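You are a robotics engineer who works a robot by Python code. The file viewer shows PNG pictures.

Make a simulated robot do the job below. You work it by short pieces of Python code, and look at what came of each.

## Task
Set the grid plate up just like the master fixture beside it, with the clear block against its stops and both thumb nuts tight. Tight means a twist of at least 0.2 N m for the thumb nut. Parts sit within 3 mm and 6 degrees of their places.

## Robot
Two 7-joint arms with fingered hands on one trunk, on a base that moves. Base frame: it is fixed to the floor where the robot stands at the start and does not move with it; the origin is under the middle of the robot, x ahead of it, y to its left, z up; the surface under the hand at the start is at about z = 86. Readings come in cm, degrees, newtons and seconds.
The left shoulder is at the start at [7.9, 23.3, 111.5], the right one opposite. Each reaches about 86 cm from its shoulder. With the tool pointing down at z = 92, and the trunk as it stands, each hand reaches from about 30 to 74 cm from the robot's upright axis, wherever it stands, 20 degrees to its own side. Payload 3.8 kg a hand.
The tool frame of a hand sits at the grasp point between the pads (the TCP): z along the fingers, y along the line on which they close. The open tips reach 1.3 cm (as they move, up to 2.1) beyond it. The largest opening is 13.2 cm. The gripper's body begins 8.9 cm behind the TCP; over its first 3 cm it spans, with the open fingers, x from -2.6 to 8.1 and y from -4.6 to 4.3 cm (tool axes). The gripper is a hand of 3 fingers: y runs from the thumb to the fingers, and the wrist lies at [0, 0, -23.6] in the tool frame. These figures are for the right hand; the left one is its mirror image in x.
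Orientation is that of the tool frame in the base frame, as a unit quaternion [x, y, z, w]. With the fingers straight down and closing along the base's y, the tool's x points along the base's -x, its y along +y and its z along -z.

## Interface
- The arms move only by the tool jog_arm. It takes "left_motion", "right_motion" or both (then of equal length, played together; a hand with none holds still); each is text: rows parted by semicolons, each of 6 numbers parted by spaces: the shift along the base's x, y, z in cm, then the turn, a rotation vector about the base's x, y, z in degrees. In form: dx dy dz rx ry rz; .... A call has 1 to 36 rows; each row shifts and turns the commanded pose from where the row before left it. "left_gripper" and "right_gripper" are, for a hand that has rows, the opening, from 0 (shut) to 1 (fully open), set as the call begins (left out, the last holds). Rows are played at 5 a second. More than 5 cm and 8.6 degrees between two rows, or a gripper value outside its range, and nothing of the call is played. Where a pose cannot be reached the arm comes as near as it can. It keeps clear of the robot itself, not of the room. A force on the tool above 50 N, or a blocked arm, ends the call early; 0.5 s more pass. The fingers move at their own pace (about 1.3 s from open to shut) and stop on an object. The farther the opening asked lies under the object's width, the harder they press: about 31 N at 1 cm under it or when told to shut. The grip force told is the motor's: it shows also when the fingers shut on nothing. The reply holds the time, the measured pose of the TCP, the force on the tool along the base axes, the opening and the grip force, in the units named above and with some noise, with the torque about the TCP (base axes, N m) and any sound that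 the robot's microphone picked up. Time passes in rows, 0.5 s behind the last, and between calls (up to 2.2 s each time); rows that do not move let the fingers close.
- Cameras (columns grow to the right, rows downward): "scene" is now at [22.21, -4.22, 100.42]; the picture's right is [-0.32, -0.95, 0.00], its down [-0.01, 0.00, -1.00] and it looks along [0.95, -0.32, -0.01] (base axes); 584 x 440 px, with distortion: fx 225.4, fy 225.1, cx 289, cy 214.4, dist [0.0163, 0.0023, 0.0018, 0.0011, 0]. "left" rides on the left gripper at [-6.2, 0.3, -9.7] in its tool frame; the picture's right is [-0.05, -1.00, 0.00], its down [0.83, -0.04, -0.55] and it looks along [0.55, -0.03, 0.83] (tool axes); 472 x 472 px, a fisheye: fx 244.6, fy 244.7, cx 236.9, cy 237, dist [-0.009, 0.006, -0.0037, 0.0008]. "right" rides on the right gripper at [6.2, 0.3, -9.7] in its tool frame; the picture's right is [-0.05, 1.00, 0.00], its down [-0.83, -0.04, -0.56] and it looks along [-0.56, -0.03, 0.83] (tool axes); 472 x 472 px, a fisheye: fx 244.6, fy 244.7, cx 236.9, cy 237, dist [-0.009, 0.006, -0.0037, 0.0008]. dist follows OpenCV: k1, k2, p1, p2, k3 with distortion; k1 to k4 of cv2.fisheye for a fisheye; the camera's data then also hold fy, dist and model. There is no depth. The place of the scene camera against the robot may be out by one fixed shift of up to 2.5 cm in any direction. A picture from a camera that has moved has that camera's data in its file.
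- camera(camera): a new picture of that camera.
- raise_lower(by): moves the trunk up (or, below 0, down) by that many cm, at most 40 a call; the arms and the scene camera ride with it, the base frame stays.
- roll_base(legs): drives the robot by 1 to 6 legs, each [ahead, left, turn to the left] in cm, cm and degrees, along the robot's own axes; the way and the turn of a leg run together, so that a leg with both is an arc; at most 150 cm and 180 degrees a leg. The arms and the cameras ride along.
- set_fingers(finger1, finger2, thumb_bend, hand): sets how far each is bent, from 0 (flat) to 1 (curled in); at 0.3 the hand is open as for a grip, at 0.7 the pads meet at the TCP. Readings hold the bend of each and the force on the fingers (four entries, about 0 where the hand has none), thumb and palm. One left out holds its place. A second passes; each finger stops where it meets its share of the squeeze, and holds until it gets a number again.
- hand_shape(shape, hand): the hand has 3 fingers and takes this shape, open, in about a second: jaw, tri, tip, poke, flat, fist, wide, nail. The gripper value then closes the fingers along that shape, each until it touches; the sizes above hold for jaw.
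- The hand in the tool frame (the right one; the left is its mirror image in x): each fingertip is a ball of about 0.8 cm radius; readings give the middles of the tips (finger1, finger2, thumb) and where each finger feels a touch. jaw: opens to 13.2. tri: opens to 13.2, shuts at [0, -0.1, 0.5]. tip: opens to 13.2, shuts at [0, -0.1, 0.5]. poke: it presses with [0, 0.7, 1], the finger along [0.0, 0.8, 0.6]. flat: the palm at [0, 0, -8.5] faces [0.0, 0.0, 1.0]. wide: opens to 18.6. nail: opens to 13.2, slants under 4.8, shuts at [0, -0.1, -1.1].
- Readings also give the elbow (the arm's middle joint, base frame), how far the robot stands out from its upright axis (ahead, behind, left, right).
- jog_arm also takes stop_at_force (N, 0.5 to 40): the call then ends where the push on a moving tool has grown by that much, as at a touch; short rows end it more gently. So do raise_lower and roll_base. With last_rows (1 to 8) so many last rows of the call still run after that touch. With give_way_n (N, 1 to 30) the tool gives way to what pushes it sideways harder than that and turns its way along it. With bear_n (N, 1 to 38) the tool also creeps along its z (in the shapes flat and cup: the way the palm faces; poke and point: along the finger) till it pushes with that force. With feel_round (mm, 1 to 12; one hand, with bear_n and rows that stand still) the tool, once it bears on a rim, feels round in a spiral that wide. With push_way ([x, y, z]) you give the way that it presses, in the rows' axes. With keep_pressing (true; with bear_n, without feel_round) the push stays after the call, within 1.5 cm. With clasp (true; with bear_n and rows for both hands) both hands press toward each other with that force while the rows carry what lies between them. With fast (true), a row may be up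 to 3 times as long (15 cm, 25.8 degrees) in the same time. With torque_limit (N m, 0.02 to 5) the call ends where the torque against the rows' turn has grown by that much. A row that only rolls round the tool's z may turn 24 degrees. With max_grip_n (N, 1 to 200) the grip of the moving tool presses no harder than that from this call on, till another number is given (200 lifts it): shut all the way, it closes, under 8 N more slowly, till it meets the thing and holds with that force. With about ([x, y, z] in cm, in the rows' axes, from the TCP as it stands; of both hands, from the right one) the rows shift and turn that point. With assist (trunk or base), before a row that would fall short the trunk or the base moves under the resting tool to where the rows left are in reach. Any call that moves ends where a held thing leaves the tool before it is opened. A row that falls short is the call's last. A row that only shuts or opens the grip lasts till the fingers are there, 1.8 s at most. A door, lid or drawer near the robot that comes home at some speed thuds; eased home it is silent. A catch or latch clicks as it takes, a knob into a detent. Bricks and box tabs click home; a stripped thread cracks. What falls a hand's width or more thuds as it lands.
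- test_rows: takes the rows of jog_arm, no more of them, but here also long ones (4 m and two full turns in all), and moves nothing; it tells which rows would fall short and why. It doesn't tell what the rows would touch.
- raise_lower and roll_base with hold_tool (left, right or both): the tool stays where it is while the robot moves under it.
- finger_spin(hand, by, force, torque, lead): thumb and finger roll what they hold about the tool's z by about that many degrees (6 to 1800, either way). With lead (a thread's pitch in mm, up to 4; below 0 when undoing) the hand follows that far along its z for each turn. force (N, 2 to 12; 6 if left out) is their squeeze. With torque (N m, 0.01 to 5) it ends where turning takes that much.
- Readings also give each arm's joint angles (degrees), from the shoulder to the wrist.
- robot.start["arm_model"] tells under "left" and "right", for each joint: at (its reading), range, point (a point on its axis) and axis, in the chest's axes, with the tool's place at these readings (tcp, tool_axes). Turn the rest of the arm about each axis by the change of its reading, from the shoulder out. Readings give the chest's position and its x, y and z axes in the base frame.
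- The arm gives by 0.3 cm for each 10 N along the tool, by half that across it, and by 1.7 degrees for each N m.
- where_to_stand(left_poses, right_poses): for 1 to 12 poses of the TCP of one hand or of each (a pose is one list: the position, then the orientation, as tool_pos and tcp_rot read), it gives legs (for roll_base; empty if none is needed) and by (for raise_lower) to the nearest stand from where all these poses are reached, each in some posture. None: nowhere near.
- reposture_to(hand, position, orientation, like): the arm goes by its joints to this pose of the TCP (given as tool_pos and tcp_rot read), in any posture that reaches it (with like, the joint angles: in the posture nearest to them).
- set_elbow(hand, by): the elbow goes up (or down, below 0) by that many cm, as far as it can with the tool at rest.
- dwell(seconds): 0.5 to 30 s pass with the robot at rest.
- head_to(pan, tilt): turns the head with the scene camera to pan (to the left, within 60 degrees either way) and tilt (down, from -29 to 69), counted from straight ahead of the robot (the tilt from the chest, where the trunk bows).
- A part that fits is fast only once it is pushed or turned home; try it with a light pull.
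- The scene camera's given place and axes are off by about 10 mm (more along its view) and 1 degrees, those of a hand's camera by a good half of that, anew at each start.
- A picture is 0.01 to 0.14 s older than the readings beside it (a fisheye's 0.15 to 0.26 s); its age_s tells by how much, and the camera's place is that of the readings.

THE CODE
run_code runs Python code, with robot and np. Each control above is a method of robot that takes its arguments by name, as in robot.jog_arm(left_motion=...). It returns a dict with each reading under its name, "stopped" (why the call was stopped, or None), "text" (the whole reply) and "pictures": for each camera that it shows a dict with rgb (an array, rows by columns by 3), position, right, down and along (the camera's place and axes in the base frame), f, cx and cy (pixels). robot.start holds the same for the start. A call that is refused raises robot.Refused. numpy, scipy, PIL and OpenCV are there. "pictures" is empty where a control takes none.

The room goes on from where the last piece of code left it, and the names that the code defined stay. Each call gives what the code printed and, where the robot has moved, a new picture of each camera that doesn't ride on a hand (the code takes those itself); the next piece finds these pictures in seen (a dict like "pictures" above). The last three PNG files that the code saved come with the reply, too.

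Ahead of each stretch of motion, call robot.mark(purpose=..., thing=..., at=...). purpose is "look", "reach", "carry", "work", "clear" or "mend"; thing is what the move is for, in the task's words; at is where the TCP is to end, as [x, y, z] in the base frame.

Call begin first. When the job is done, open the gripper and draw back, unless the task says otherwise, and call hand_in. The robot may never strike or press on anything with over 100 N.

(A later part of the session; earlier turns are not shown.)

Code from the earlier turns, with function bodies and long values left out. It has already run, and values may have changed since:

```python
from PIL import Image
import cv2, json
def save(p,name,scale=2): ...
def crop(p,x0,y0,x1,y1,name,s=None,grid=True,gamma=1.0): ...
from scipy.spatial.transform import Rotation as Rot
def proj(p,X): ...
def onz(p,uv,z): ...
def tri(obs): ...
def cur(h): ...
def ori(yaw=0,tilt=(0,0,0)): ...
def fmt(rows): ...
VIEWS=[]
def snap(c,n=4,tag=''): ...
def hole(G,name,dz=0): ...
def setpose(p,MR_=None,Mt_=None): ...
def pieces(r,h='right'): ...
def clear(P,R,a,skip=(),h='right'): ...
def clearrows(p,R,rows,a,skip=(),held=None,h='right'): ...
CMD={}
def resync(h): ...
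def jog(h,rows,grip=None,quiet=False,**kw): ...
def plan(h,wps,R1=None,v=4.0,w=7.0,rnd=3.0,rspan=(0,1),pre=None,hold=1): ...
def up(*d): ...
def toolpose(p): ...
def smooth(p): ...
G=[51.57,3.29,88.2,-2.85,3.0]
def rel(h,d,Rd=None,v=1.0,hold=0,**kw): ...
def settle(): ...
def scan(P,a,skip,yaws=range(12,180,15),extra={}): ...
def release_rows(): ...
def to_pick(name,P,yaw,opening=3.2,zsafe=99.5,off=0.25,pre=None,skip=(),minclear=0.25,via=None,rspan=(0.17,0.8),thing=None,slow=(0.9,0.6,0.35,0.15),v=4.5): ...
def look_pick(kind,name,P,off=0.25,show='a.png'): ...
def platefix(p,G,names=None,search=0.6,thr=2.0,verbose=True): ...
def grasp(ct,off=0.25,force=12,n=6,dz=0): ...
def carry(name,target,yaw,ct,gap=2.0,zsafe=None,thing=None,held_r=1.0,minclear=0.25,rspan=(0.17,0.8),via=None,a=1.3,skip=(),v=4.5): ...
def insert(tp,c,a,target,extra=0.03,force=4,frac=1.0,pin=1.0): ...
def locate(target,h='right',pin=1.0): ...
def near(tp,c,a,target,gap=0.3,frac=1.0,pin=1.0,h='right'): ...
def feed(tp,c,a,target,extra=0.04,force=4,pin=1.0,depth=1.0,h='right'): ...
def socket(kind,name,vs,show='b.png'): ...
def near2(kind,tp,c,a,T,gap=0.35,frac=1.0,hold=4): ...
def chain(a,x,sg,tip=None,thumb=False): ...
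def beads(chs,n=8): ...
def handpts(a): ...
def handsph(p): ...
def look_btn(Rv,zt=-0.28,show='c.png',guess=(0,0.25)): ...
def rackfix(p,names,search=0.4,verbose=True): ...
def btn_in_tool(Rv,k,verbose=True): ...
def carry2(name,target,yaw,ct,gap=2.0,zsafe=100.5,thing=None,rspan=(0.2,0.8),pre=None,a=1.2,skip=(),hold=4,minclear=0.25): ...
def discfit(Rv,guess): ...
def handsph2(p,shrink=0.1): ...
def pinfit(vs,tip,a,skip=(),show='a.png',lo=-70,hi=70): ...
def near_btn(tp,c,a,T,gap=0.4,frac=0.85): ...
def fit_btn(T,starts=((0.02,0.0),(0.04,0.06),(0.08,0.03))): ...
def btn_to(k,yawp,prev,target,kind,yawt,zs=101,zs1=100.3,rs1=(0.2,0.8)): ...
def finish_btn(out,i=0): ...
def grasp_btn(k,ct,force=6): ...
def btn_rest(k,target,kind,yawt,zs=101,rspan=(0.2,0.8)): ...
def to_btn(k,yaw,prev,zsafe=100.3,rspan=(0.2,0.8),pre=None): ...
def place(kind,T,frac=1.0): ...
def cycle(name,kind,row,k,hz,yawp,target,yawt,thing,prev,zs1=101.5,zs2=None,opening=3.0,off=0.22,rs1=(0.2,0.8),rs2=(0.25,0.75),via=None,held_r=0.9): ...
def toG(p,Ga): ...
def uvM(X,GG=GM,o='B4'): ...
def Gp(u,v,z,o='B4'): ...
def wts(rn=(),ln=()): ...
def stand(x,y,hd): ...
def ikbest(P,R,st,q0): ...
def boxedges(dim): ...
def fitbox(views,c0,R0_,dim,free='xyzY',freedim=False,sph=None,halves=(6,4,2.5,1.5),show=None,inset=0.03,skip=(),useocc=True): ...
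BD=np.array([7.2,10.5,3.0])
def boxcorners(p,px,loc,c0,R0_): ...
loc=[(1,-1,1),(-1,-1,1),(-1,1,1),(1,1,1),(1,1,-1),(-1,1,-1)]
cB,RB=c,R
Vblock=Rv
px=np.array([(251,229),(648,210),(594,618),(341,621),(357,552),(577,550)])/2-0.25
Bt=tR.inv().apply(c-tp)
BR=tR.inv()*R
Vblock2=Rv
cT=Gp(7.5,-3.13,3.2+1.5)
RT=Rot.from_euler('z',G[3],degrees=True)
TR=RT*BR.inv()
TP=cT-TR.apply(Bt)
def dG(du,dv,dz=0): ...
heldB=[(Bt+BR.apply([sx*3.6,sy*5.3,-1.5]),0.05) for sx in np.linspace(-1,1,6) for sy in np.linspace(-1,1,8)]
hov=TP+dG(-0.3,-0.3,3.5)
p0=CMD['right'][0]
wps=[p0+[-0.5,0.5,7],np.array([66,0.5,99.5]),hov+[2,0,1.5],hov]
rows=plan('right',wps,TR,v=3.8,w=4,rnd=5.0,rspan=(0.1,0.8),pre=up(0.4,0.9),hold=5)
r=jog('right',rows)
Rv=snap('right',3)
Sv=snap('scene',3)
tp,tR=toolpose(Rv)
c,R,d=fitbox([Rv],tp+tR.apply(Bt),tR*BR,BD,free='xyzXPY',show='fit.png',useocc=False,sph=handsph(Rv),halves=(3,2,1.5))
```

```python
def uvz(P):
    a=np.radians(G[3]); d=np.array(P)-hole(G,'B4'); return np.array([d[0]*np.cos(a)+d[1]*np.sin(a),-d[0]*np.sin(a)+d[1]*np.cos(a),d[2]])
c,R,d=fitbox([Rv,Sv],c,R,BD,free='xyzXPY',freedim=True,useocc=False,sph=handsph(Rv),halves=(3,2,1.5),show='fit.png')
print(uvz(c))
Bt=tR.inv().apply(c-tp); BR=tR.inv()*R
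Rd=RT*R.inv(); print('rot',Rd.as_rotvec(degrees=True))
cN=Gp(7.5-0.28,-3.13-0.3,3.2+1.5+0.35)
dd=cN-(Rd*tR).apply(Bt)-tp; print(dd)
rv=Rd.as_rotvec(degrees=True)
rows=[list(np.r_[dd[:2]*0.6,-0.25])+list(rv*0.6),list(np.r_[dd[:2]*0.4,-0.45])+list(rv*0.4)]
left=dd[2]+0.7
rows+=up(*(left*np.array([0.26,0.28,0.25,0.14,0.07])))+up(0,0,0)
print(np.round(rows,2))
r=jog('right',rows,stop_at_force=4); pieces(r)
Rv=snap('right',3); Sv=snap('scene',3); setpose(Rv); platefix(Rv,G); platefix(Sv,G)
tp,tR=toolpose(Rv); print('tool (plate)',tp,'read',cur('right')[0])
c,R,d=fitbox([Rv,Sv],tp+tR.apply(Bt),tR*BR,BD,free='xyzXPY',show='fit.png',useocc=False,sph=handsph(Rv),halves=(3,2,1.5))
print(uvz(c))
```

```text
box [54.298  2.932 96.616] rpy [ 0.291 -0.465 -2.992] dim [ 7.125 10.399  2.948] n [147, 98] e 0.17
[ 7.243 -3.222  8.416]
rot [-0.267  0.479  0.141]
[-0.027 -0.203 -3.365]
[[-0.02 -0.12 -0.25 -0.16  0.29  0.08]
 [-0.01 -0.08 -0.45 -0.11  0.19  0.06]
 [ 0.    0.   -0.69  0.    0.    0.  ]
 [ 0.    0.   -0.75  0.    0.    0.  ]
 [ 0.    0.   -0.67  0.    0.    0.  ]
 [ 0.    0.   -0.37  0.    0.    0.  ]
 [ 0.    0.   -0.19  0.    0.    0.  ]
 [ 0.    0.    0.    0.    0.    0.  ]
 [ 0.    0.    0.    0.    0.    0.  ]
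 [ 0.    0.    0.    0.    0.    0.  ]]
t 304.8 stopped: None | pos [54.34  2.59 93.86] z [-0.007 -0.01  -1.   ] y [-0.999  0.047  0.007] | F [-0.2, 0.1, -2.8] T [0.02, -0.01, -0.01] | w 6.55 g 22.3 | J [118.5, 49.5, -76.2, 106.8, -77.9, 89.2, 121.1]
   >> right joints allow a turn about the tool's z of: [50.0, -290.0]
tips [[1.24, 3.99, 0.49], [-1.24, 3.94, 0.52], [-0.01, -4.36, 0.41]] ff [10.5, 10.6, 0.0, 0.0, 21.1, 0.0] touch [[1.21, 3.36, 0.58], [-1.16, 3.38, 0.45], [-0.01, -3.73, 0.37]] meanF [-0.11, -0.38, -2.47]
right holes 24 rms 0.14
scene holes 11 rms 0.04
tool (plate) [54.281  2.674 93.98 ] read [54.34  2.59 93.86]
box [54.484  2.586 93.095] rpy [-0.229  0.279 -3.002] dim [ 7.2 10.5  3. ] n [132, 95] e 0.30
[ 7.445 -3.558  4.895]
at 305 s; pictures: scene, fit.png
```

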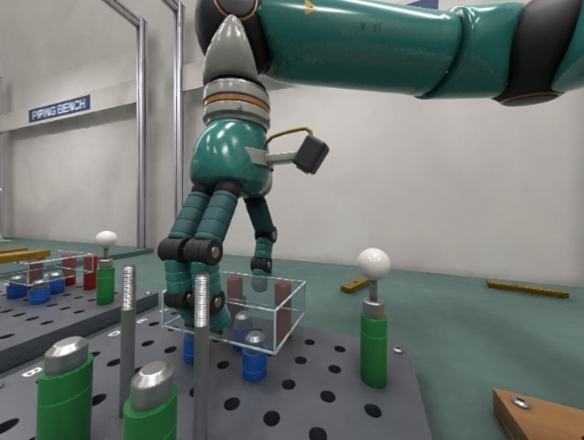

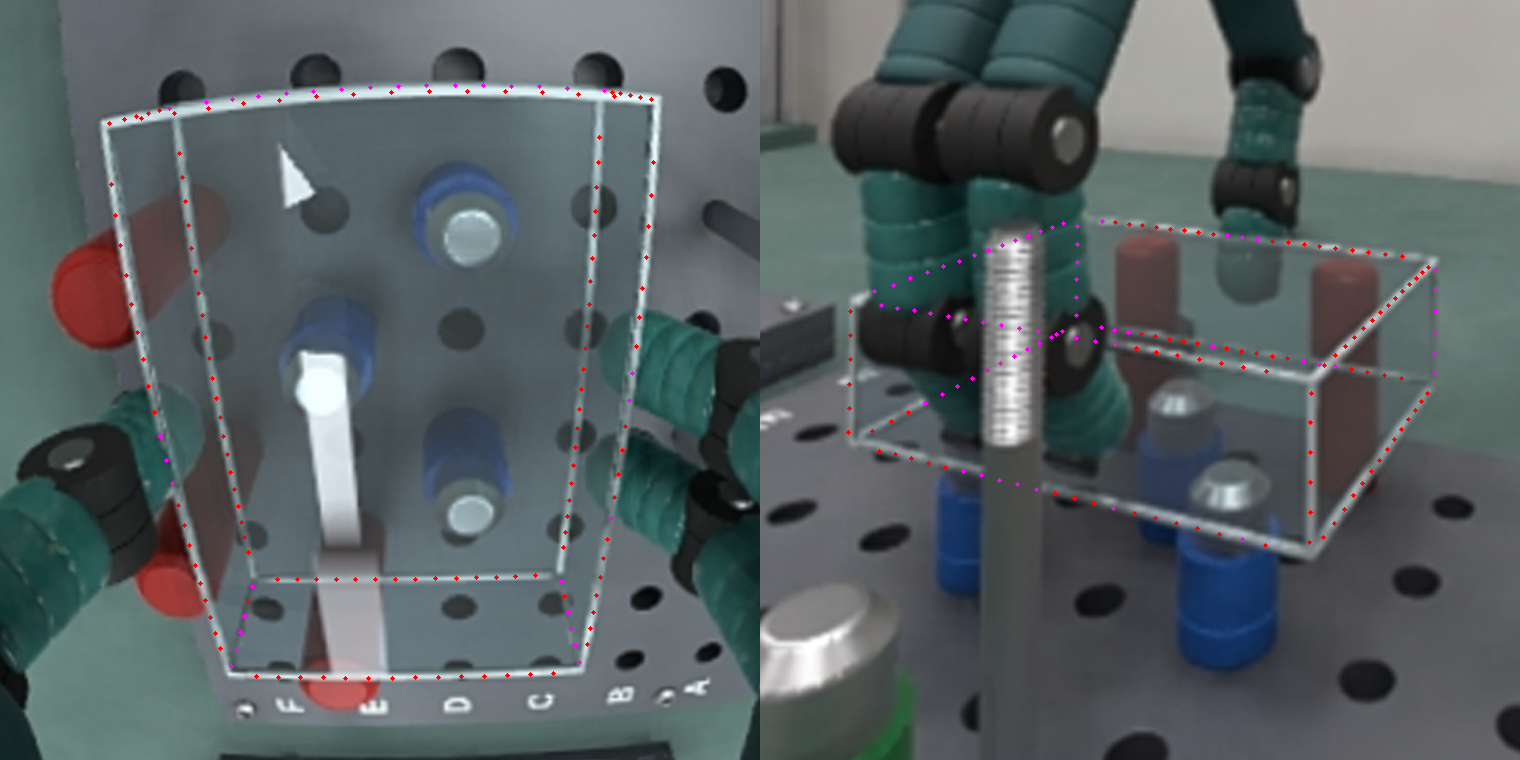

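```python
resync('right')
robot.mark(purpose='carry',thing='clear block',at=[float(x) for x in np.round(cur('right')[0]+dG(0.1,0.45,-0.25),1)])
rows=[list(dG(*x))+[0,0,0] for x in [(0,0.1,-0.07),(0,0.12,-0.08),(0.02,0.1,-0.05),(0.03,0.07,-0.03),(0.03,0.05,-0.02),(0.03,0.04,0),(0,0,0),(0,0,0),(0,0,0)]]
r=jog('right',rows,stop_at_force=6); pieces(r)
def blockpose(show='fit.png',held=True):
    global Rv,Sv,tp,tR,c,R
    Rv=snap('right',3); Sv=snap('scene',3); setpose(Rv); platefix(Rv,G); platefix(Sv,G)
    tp,tR=toolpose(Rv); print('tool (plate)',tp,'read',cur('right')[0])
    c0,R0_=(tp+tR.apply(Bt),tR*BR) if held else (c,R)
    c,R,d=fitbox([Rv,Sv],c0,R0_,BD,free='xyzXPY',show=show,useocc=False,sph=handsph(Rv),halves=(3,2,1.5))
    print('block uvz',uvz(c),'yaw err',R.as_euler('xyz',degrees=True)[2]-G[3])
blockpose()
```

```text
t 306.8 stopped: None | pos [54.44  3.06 93.84] z [-0.007 -0.01  -1.   ] y [-0.999  0.047  0.007] | F [0.3, -1.4, 0.2] T [0.0, -0.02, 0.01] | w 6.55 g 22.2 | J [118.4, 48.7, -76.4, 105.7, -78.2, 89.1, 120.7]
   >> right joints allow a turn about the tool's z of: [50.0, -290.0]
tips [[1.24, 3.99, 0.49], [-1.24, 3.94, 0.52], [-0.01, -4.36, 0.41]] ff [10.5, 10.6, 0.0, 0.0, 21.5, 0.1] touch [[1.25, 3.33, 0.46], [-1.08, 3.33, 0.54], [0.0, -3.83, 0.3]] meanF [0.3, -0.81, -0.53]
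right holes 28 rms 0.11
scene holes 11 rms 0.09
tool (plate) [54.393  3.152 93.818] read [54.44  3.06 93.84]
box [54.6    3.055 92.947] rpy [ 0.076  0.205 -3.031] dim [ 7.2 10.5  3. ] n [149, 99] e 0.30
block uvz [ 7.538 -3.084  4.747] yaw err -0.18058347597462943
at 307 s; pictures: scene, fit.png
```

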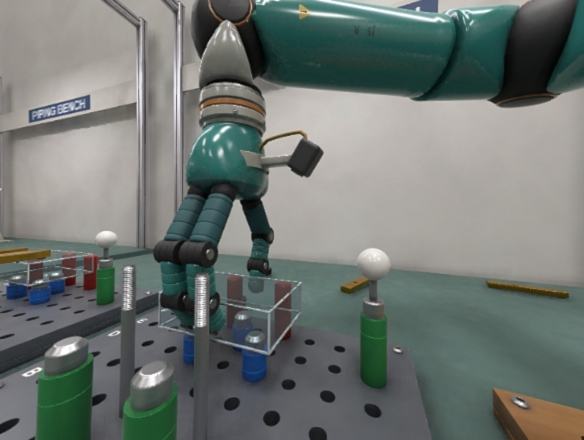

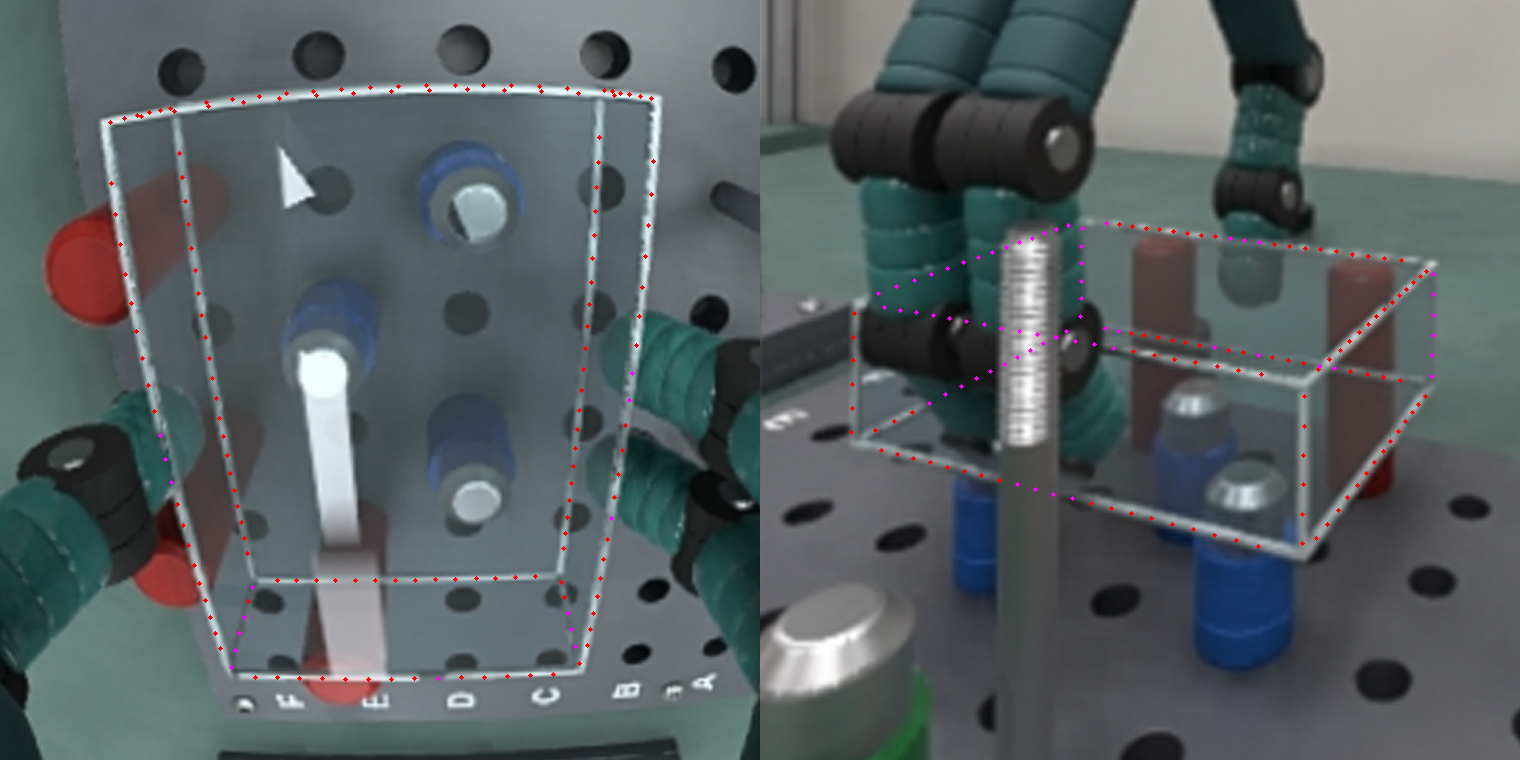

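```python
robot.mark(purpose='work',thing='clear block against its stops',at=[float(x) for x in np.round(cur('right')[0]+dG(0.15,0.15,0),1)])
rows=[list(dG(*x))+[0,0,0] for x in [(0.04,0.03,-0.01),(0.04,0.04,-0.01),(0.04,0.03,-0.01),(0.03,0.03,0),(0,0,0),(0,0,0),(0,0,0)]]
r=jog('right',rows,stop_at_force=6); pieces(r)
blockpose()
```

```text
t 308.4 stopped: None | pos [54.46  3.06 93.78] z [-0.007 -0.01  -1.   ] y [-0.999  0.047  0.007] | F [0.1, -1.4, -0.4] T [0.02, -0.02, 0.0] | w 6.55 g 21.9 | J [118.4, 48.5, -76.4, 105.4, -78.2, 89.2, 120.5]
   >> right joints allow a turn about the tool's z of: [50.0, -290.0]
tips [[1.24, 3.99, 0.49], [-1.24, 3.94, 0.52], [-0.01, -4.36, 0.41]] ff [10.9, 10.8, 0.1, 0.0, 21.3, 0.0] touch [[1.18, 3.39, 0.54], [-1.15, 3.36, 0.5], [-0.01, -3.76, 0.41]] meanF [-0.49, -0.79, -0.54]
right holes 25 rms 0.14
scene holes 10 rms 0.12
tool (plate) [54.444  3.264 93.818] read [54.46  3.06 93.78]
box [54.653  3.175 92.942] rpy [-0.088  0.342 -3.027] dim [ 7.2 10.5  3. ] n [136, 102] e 0.26
block uvz [ 7.585 -2.961  4.742] yaw err -0.17679146347096042
at 308 s; pictures: scene, fit.png
```

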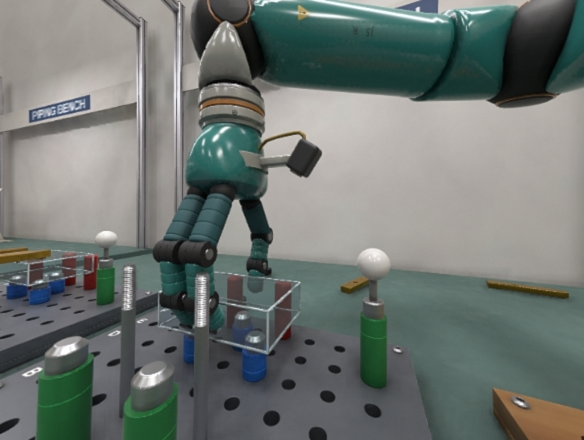

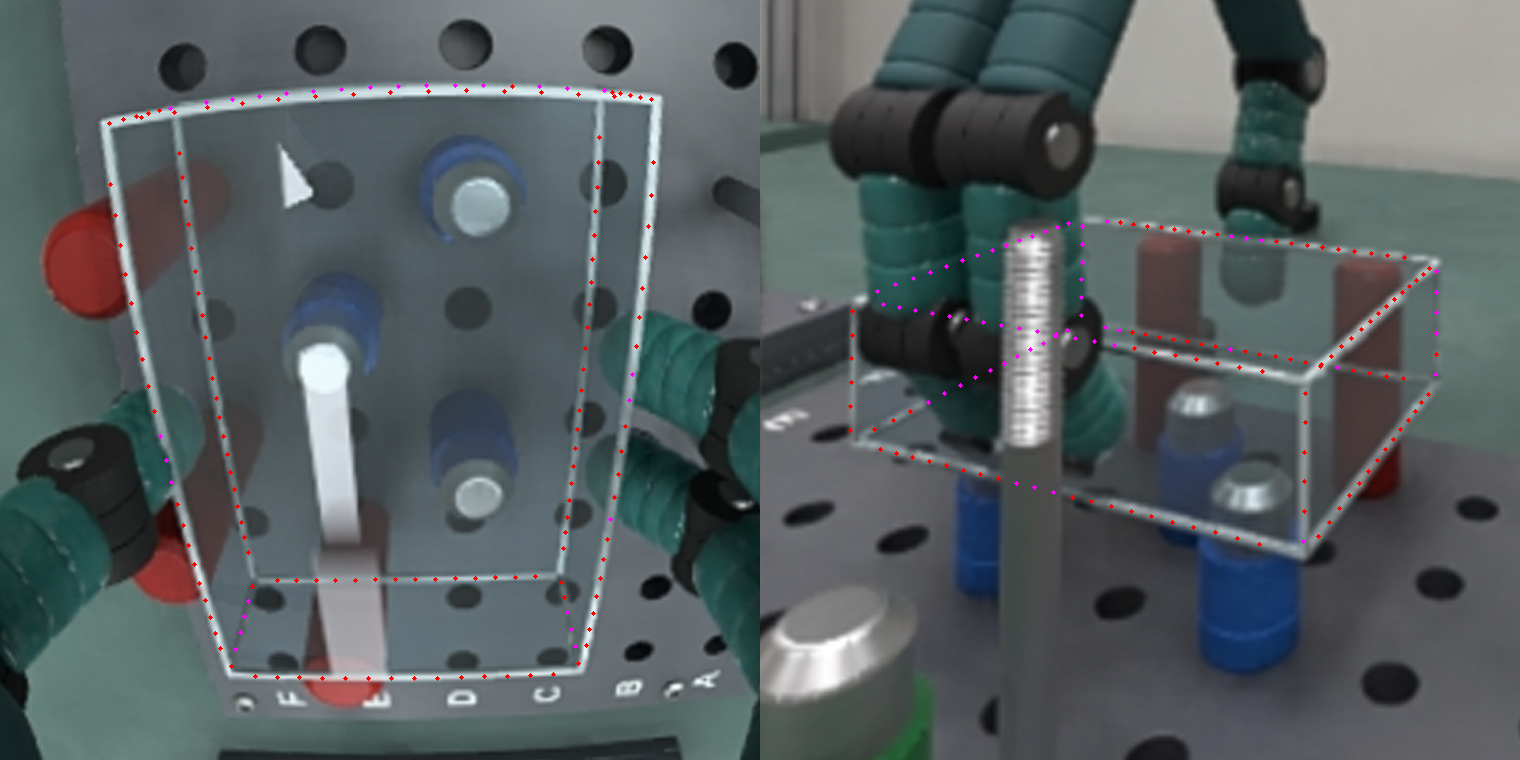

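```python
def ring(c,r,n=40): 
    t=np.linspace(0,2*np.pi,n,endpoint=False); return np.array(c)+r*np.c_[np.cos(t),np.sin(t),0*t]
def overlay(p,pts,cx,cy,hw,size=380,gamma=1.0):
    sc=size/(2*hw); x0,y0=cx-hw,cy-hw
    A=np.array([[sc,0,(-x0+0.5)*sc-0.5],[0,sc,(-y0+0.5)*sc-0.5]]); im=cv2.warpAffine(p['rgb'],A,(size,size),flags=cv2.INTER_CUBIC)
    if gamma!=1: im=(255*(im/255.)**gamma).astype(np.uint8)
    for q in proj(p,pts): cv2.circle(im,tuple(int(round(z)) for z in A@[*q,1]),1,(255,255,0),-1)
    return im
hv=[v for v in VIEWS if v['cam']=='right'][-4:]
rowsim=[]
for n in ['E3','F4','F6']:
    ims=[]
    for p in hv:
        top=hole(G,n,5.65); pts=np.r_[ring(top-[0,0,0.2],0.9),ring(top,0.7),ring(hole(G,n,0),0.9)]
        q=proj(p,top[None])[0]; ims.append(overlay(p,pts,q[0],q[1]-5,28))
    rowsim.append(np.concatenate(ims,1))
Image.fromarray(np.concatenate(rowsim,0)).save('o.png')
```

```text
at 308 s; pictures: o.png
```

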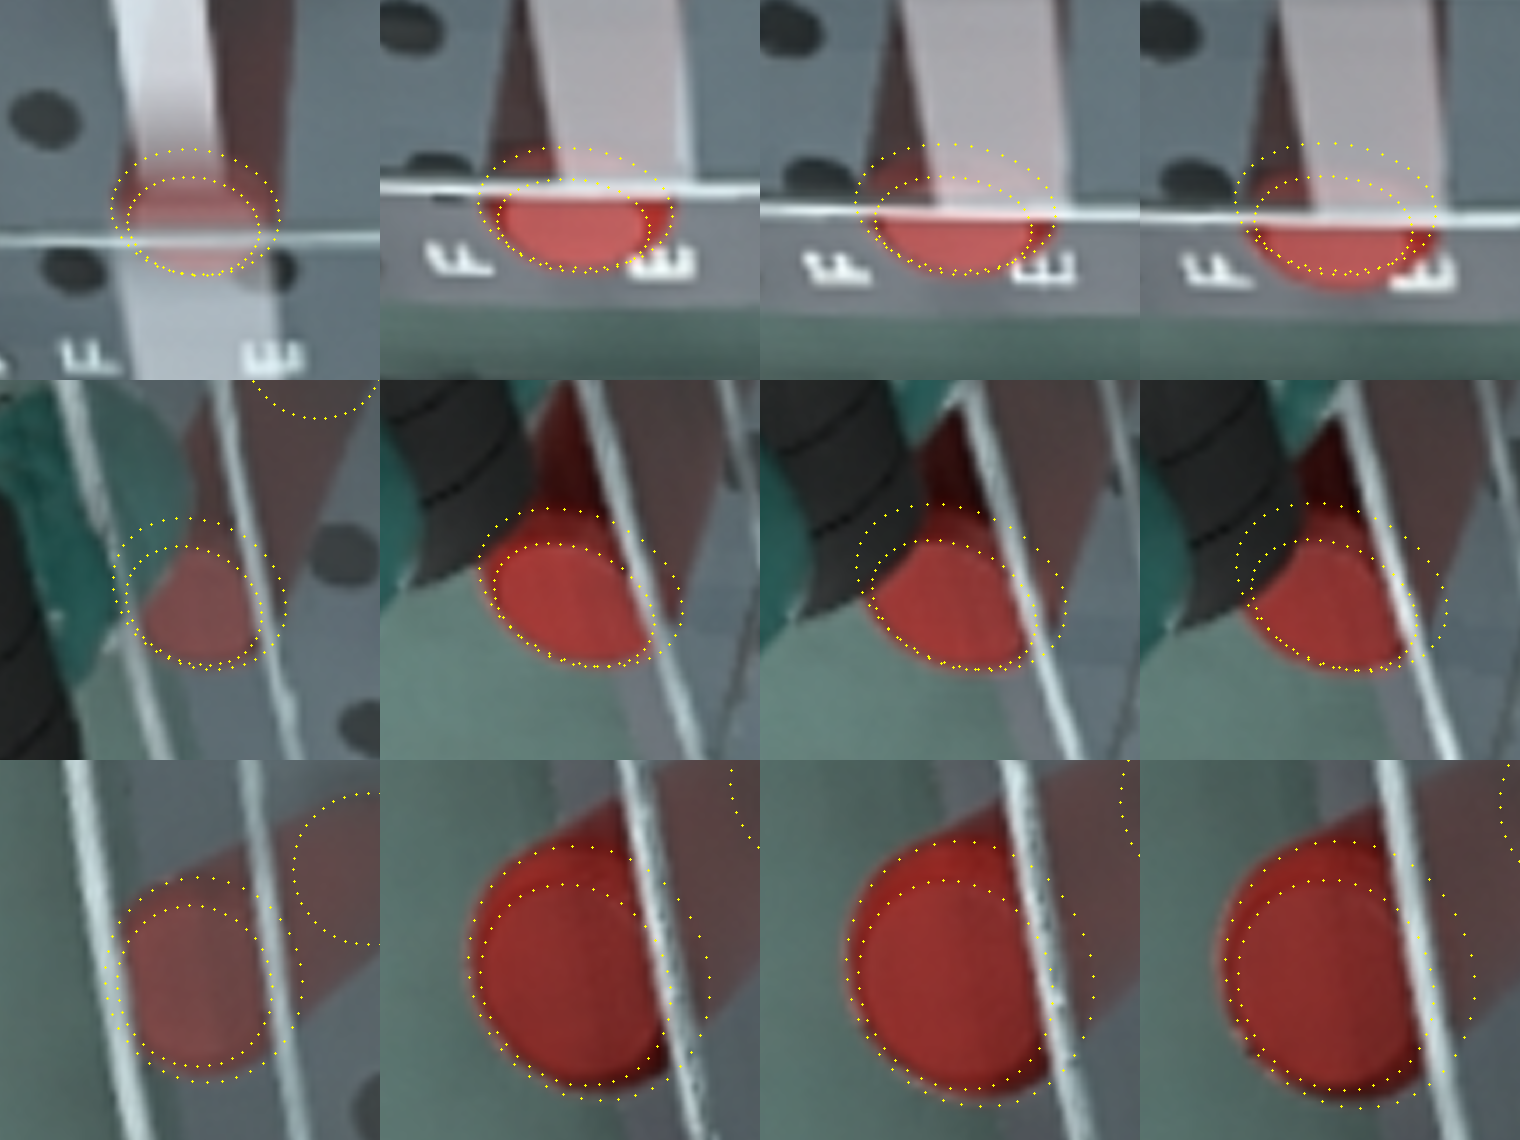

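```python
rows=[list(dG(*x))+[0,0,0] for x in [(-0.02,-0.07,-0.01),(-0.015,-0.05,-0.01),(0,0,0)]]
r=jog('right',rows); pieces(r)
blockpose(show=None)
def stopsview(hv,name='o.png'):
    rowsim=[]
    for n in ['E3','F4','F6']:
        ims=[]
        for p in hv:
            top=hole(G,n,5.65); pts=np.r_[ring(top-[0,0,0.2],0.9),ring(top,0.7),ring(hole(G,n,0),0.9)]
            q=proj(p,top[None])[0]; ims.append(overlay(p,pts,q[0],q[1]-5,28))
        rowsim.append(np.concatenate(ims,1))
    Image.fromarray(np.concatenate(rowsim,0)).save(name)
stopsview([v for v in VIEWS if v['cam']=='right'][-4:])
```

```text
t 309.1 stopped: None | pos [54.55  3.09 93.83] z [-0.007 -0.01  -1.   ] y [-0.999  0.047  0.007] | F [0.1, 1.2, 0.5] T [-0.01, -0.04, 0.0] | w 6.55 g 21.9 | J [118.4, 48.7, -76.4, 105.6, -78.2, 89.1, 120.5]
   >> right joints allow a turn about the tool's z of: [50.0, -290.0]
tips [[1.24, 3.99, 0.49], [-1.24, 3.94, 0.52], [-0.01, -4.36, 0.41]] ff [10.8, 10.9, 0.1, 0.1, 21.3, 0.0] touch [[1.23, 3.38, 0.49], [-1.11, 3.39, 0.52], [0.0, -3.79, 0.37]] meanF None
right holes 29 rms 0.13
scene holes 12 rms 0.11
tool (plate) [54.452  3.236 93.821] read [54.55  3.09 93.83]
box [54.64   3.155 92.915] rpy [ 0.267 -0.184 -3.028] dim [ 7.2 10.5  3. ] n [148, 81] e 0.23
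block uvz [ 7.573 -2.982  4.715] yaw err -0.1777254711479732
at 309 s; pictures: scene, o.png
```

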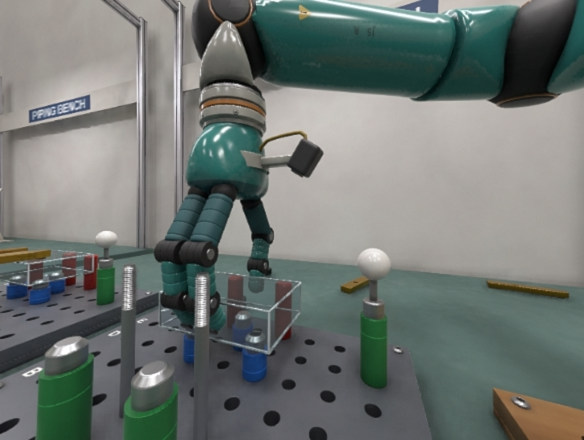

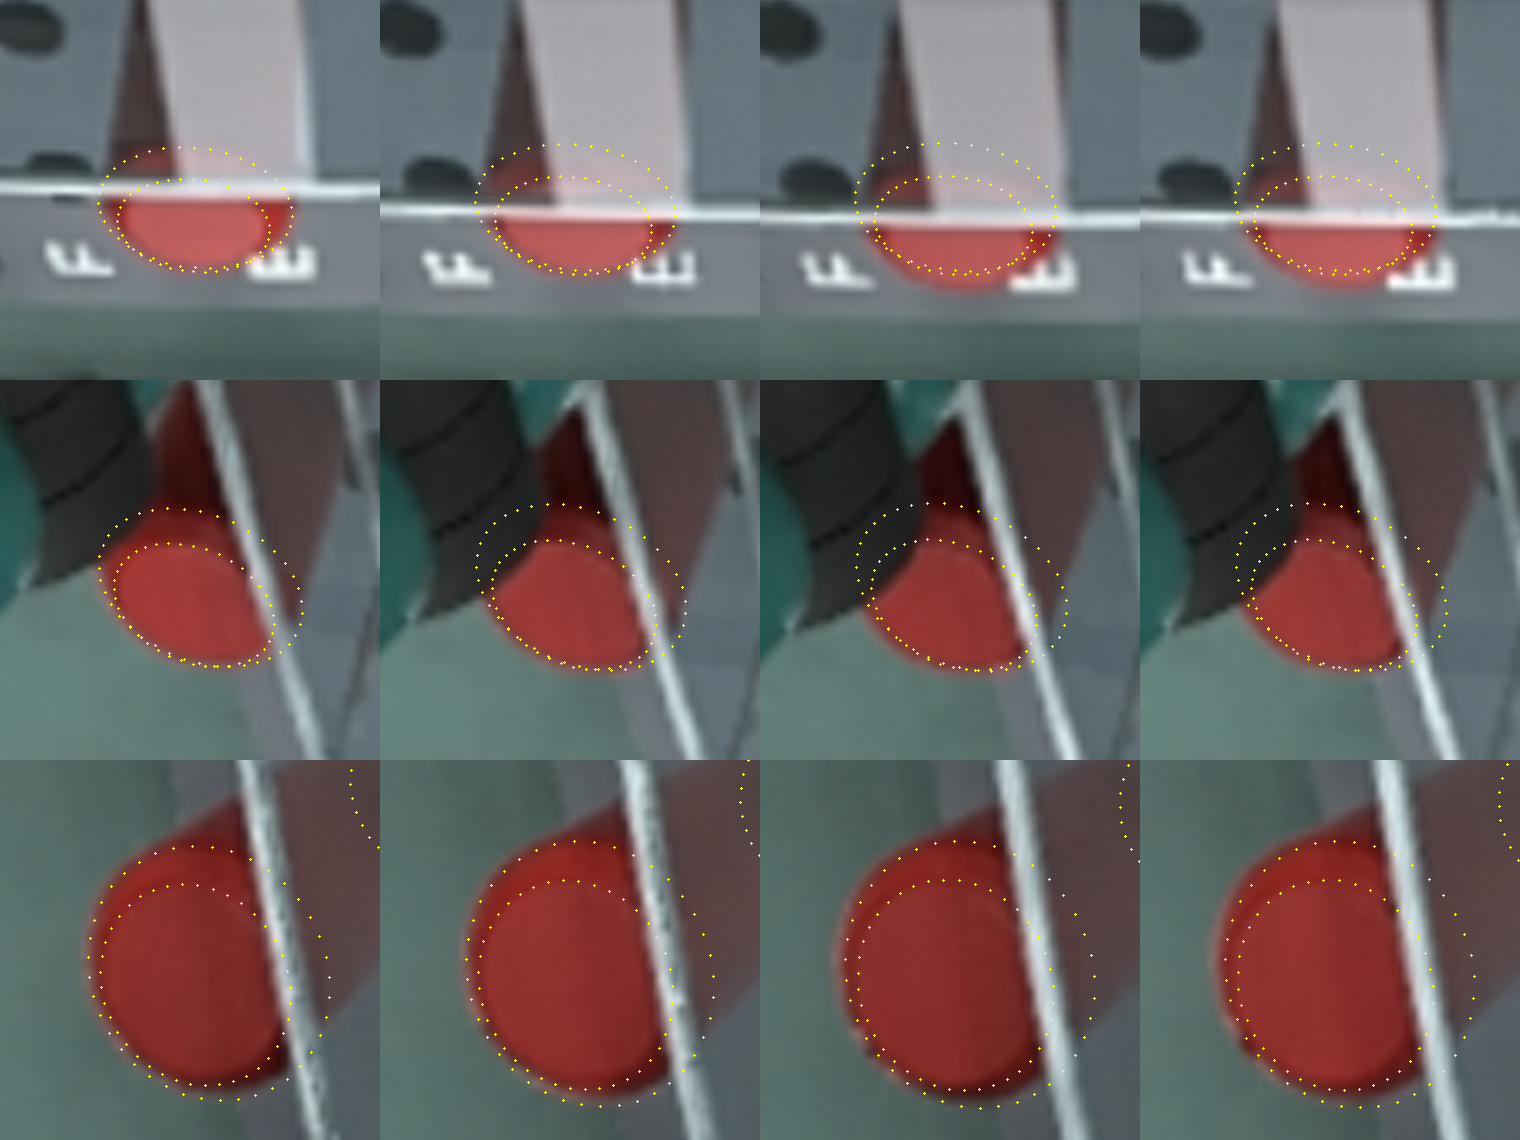

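```python
r=settle(); pieces(r)
blockpose(show=None)
stopsview([v for v in VIEWS if v['cam']=='right'][-4:])
```

```text
tips [[1.24, 3.99, 0.49], [-1.24, 3.94, 0.52], [-0.01, -4.36, 0.41]] ff [10.8, 11.0, 0.0, 0.0, 21.3, 0.0] touch [[1.2, 3.41, 0.48], [-1.11, 3.41, 0.48], [0.09, -3.77, 0.48]] meanF [-0.36, 0.53, -0.03]
right holes 28 rms 0.15
scene holes 12 rms 0.11
tool (plate) [54.468  3.196 93.807] read [54.55  3.08 93.83]
box [54.668  3.107 92.935] rpy [ 0.031  0.211 -2.975] dim [ 7.2 10.5  3. ] n [142, 92] e 0.27
block uvz [ 7.603 -3.028  4.735] yaw err -0.12488216623396786
at 310 s; pictures: scene, o.png
```

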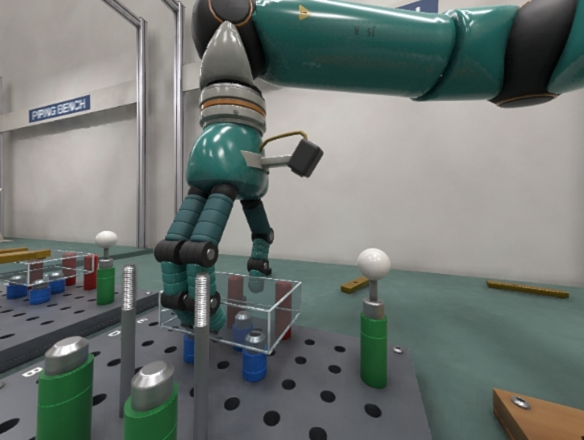

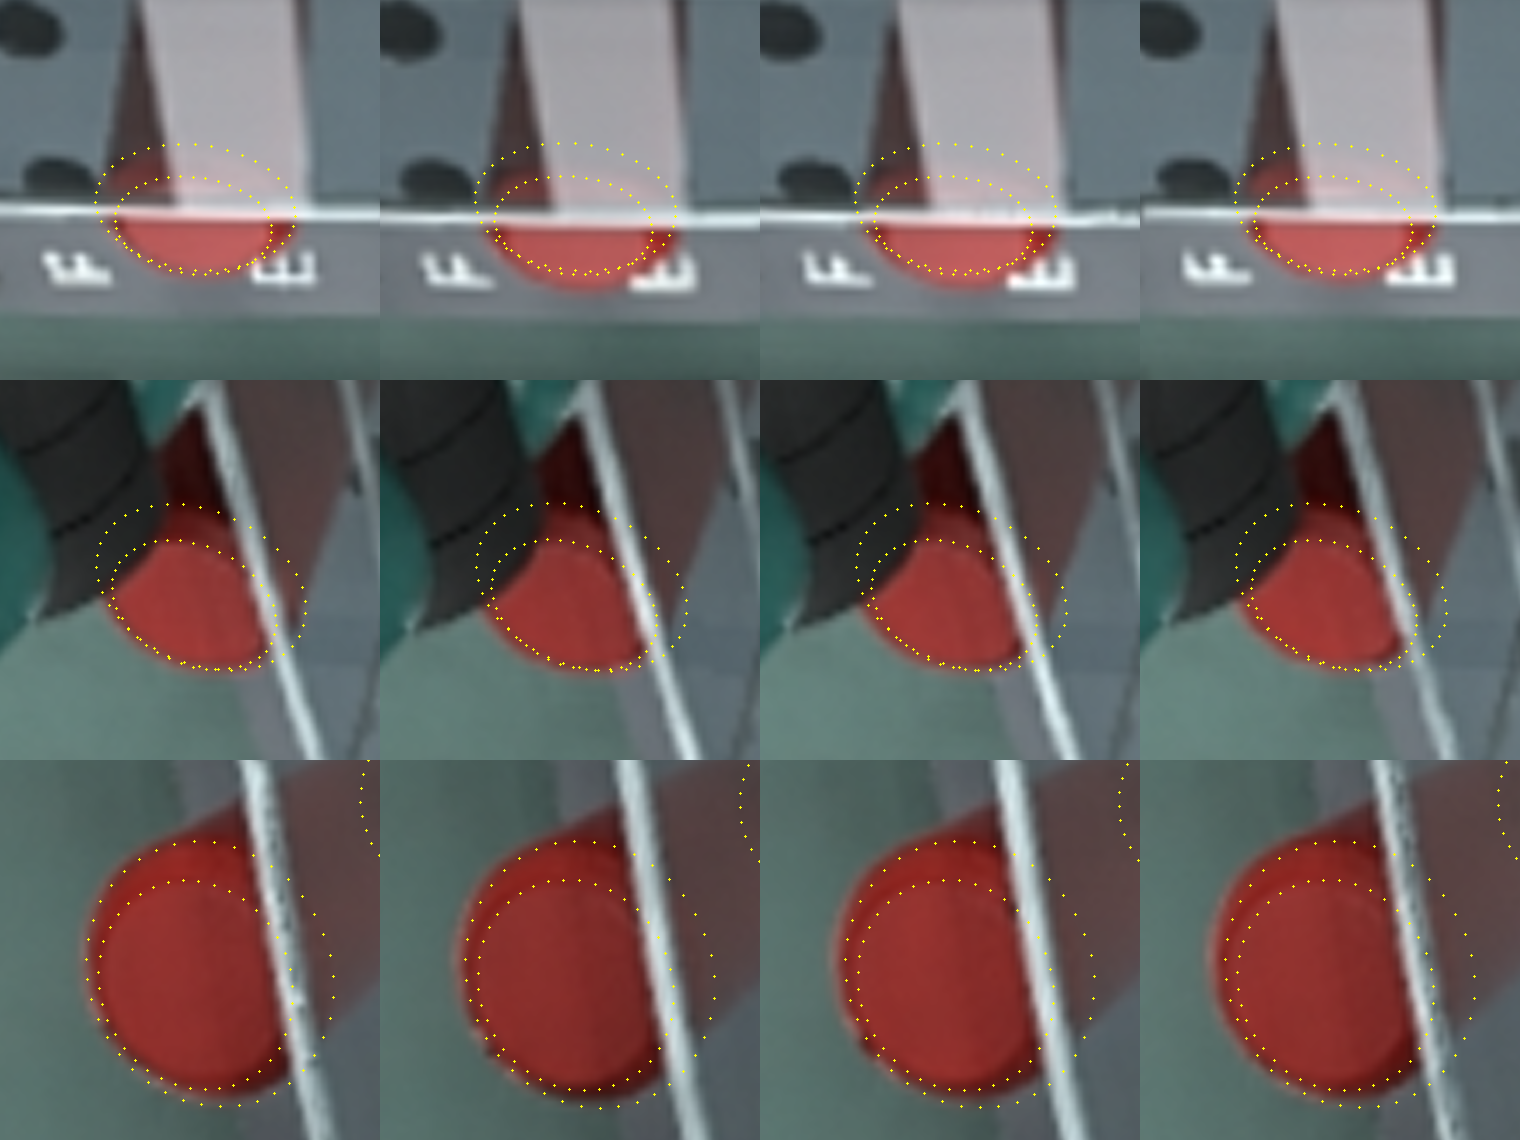

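```python
crop(Vblock2,0,70,110,270,'a.png',s=5)
crop(Vblock,240,355,370,435,'b.png',s=10)
crop(Sv,330,265,584,310,'c.png',s=5)
```

```text
at 310 s; pictures: a.png, b.png, c.png
```

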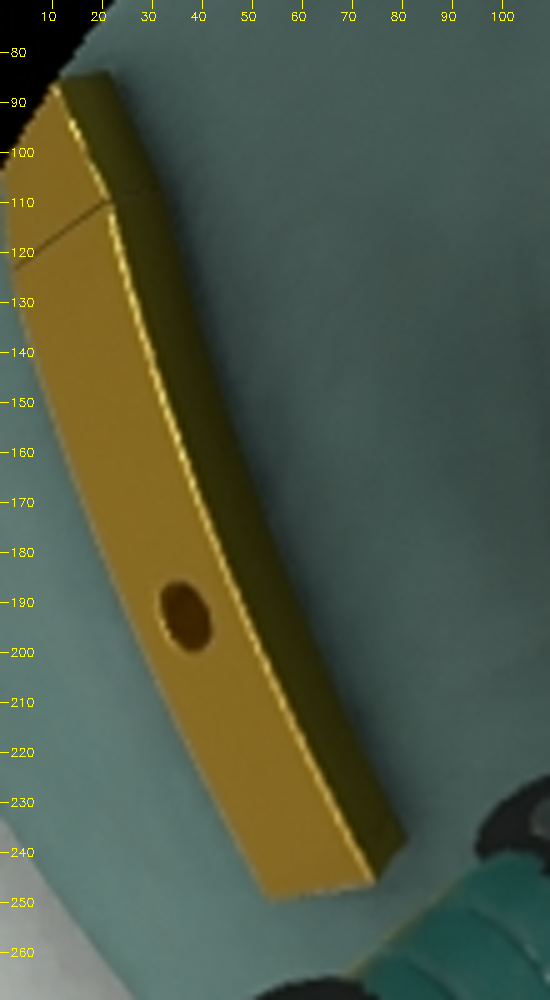

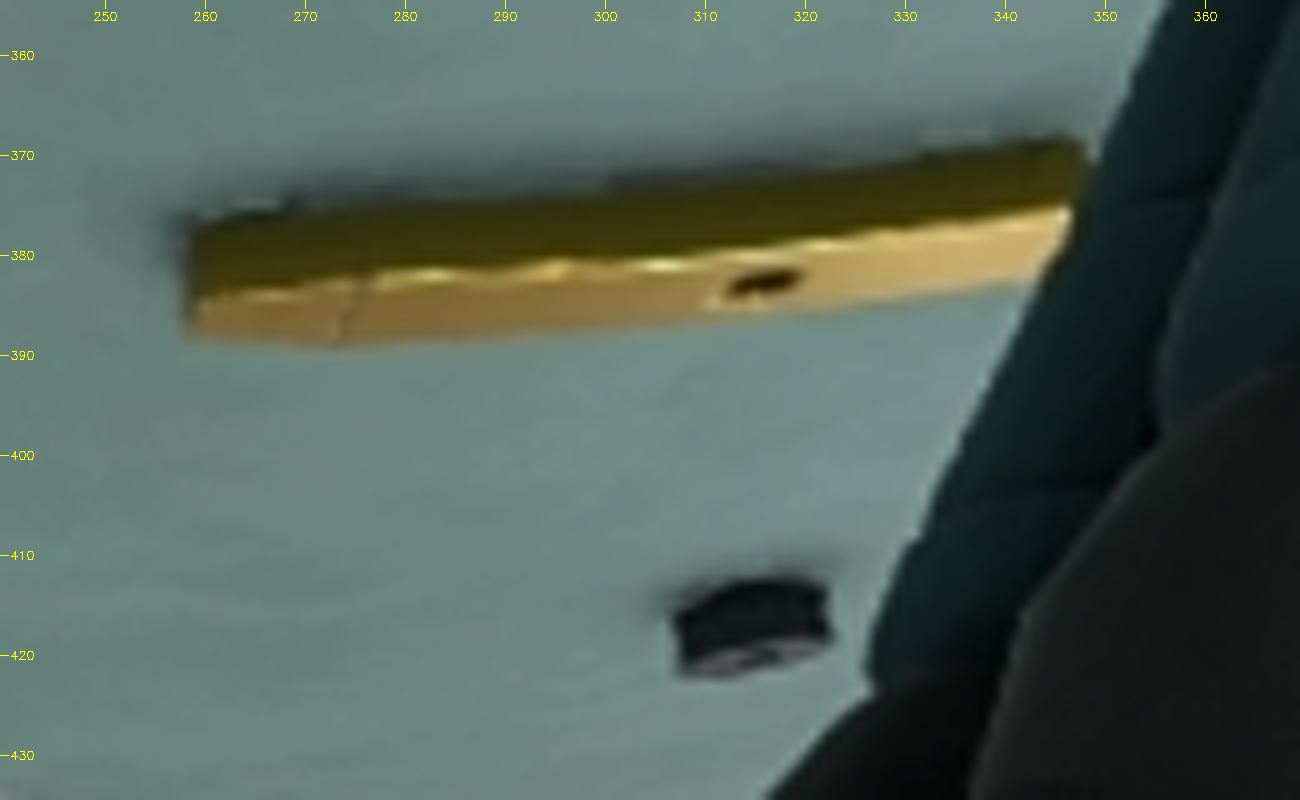

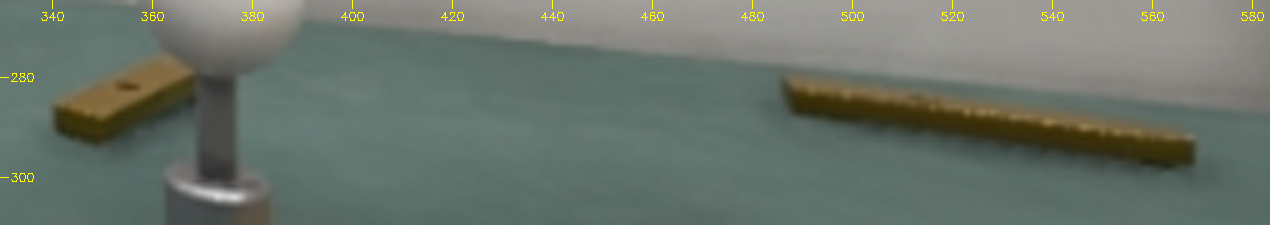

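```python
print('s2 hole',tri([(Vblock2,(36.7,192.9)),(Sv,(514,284))]))
print('s1 hole',tri([(Vblock,(315.7,382.7)),(Sv,(354.8,281.8))]))
for z in (87.1,87.2,87.3):
    P=onz(Vblock2,np.array([(36.7,192.9),(53,249.3),(74.6,245.6),(2.3,123),(21.8,109.3),(10.5,86)]),z); 
    ax=(P[3]+P[4])/2-(P[1]+P[2])/2
    print(z,P[0],'w',np.linalg.norm(P[1]-P[2]),np.linalg.norm(P[3]-P[4]),'len',np.linalg.norm(ax),'dir',np.degrees(np.arctan2(ax[1],ax[0])))
    P=onz(Vblock,np.array([(315.7,382.7),(273.3,388.8),(275.6,382.4),(258.5,386.3),(347,375.6)]),z); print('  s1',P)
S0n=VIEWS[136]
print('nut2',tri([(Vblock,(314.7,420)),(S0n,(265.3,269.2))]))
```

```text
s2 hole (array([ 94.777, -37.483,  87.202]), [array([-0.3,  1.8]), array([0.7, 0.4])])
s1 hole (array([84.32 , -6.855, 87.247]), [array([-0. ,  0.2]), array([0. , 0.1])])
87.1 [ 94.778 -37.567  87.1  ] w 2.2772131401211917 2.146386060114484 len 9.128246153504797 dir -104.74046731984961
  s1 [[84.336 -6.525 87.1  ]
 [89.291 -7.717 87.1  ]
 [88.479 -9.698 87.1  ]
 [90.564 -9.454 87.1  ]
 [80.48  -5.825 87.1  ]]
87.2 [ 94.659 -37.557  87.2  ] w 2.255753390973368 2.1261591847232957 len 9.042224397718114 dir -104.74046731984951
  s1 [[84.317 -6.803 87.2  ]
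 [89.226 -7.984 87.2  ]
 [88.421 -9.946 87.2  ]
 [90.486 -9.704 87.2  ]
 [80.498 -6.11  87.2  ]]
87.3 [ 94.539 -37.547  87.3  ] w 2.2342936418255563 2.10593230933208 len 8.956202641931434 dir -104.74046731984967
  s1 [[ 84.299  -7.081  87.3  ]
 [ 89.16   -8.251  87.3  ]
 [ 88.363 -10.194  87.3  ]
 [ 90.408  -9.954  87.3  ]
 [ 80.516  -6.395  87.3  ]]
nut2 (array([87.139, 14.335, 87.531]), [array([ 0. , -0.5]), array([-0. , -0.4])])
at 310 s; pictures: none, as the robot has not moved
```

```python
S2h=np.array([94.66,-37.55,87.23]); S2a=-104.7; S1h=np.array([84.32,-6.87,87.23]); S1a=-24.5
def dirv(a): return np.array([np.cos(np.radians(a)),np.sin(np.radians(a)),0])
g2=S2h+2.3*dirv(S2a); hov=np.r_[g2[:2],90.5]
p0=CMD['right'][0]
robot.mark(purpose='clear',thing='clear block',at=[float(x) for x in np.round(p0+[0,0,4],1)])
r=jog('right',np.zeros((3,6)),grip=8.5/13.2); pieces(r)
rows=plan('right',[p0+[0.2,0,5.6],np.array([66,-3,100]),hov+[-2,2,4],hov],ori(S2a+180),v=4.2,w=4,rnd=4.0,rspan=(0.2,0.9),pre=up(0.5,1.0),hold=1)
print(len(rows),clearrows(*CMD['right'],rows,5.1)); print(np.round(rows[:8],2))
print(robot.test_rows(right_motion=fmt(np.r_[rows,up(-2.5,-2.5)]))['text'])
blockpose(held=False)
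```

```text
t 311.2 stopped: None | pos [54.49  3.13 93.67] z [-0.007 -0.01  -1.   ] y [-0.999  0.047  0.007] | F [-0.5, -0.7, -0.6] T [-0.02, 0.02, 0.01] | w 8.36 g 0.1 | J [118.3, 48.7, -76.5, 105.6, -78.3, 89.1, 120.5]
   >> right joints allow a turn about the tool's z of: [50.0, -290.0]
tips [[1.21, 5.06, 0.49], [-1.28, 4.94, 0.48], [0.01, -5.19, 0.36]] ff [0.0, 0.0, 0.0, 0.0, 0.0, 0.1] touch None meanF [-0.35, 0.3, 0.53]
21 (1.14, 'studB6', 0)
[[ 0.    0.    0.5   0.    0.    0.  ]
 [ 0.    0.    1.    0.    0.    0.  ]
 [ 0.05  0.    1.01  0.   -0.   -0.  ]
 [ 1.   -0.47  2.63  0.   -0.   -0.  ]
 [ 3.48 -1.87  0.78  0.   -0.   -0.  ]
 [ 3.56 -1.93  0.27  0.   -0.   -0.  ]
 [ 3.3  -2.35  0.05  0.04 -0.04 -0.91]
 [ 2.69 -3.01 -0.36  0.05 -0.04 -1.09]]
every row is in reach
right fingertips at the last pose, as now bent (base frame): [[88.9, -39.6, 85.1], [89.5, -37.3, 85.1], [99.1, -41.0, 85.3]]
right holes 29 rms 0.13
scene holes 11 rms 0.07
tool (plate) [54.469  3.185 93.695] read [54.49  3.13 93.67]
box [54.662  3.117 92.904] rpy [ 0.049  0.126 -2.872] dim [ 7.2 10.5  3. ] n [148, 91] e 0.24
block uvz [ 7.597 -3.019  4.704] yaw err -0.02239431434107697
at 311 s; pictures: scene, fit.png
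```

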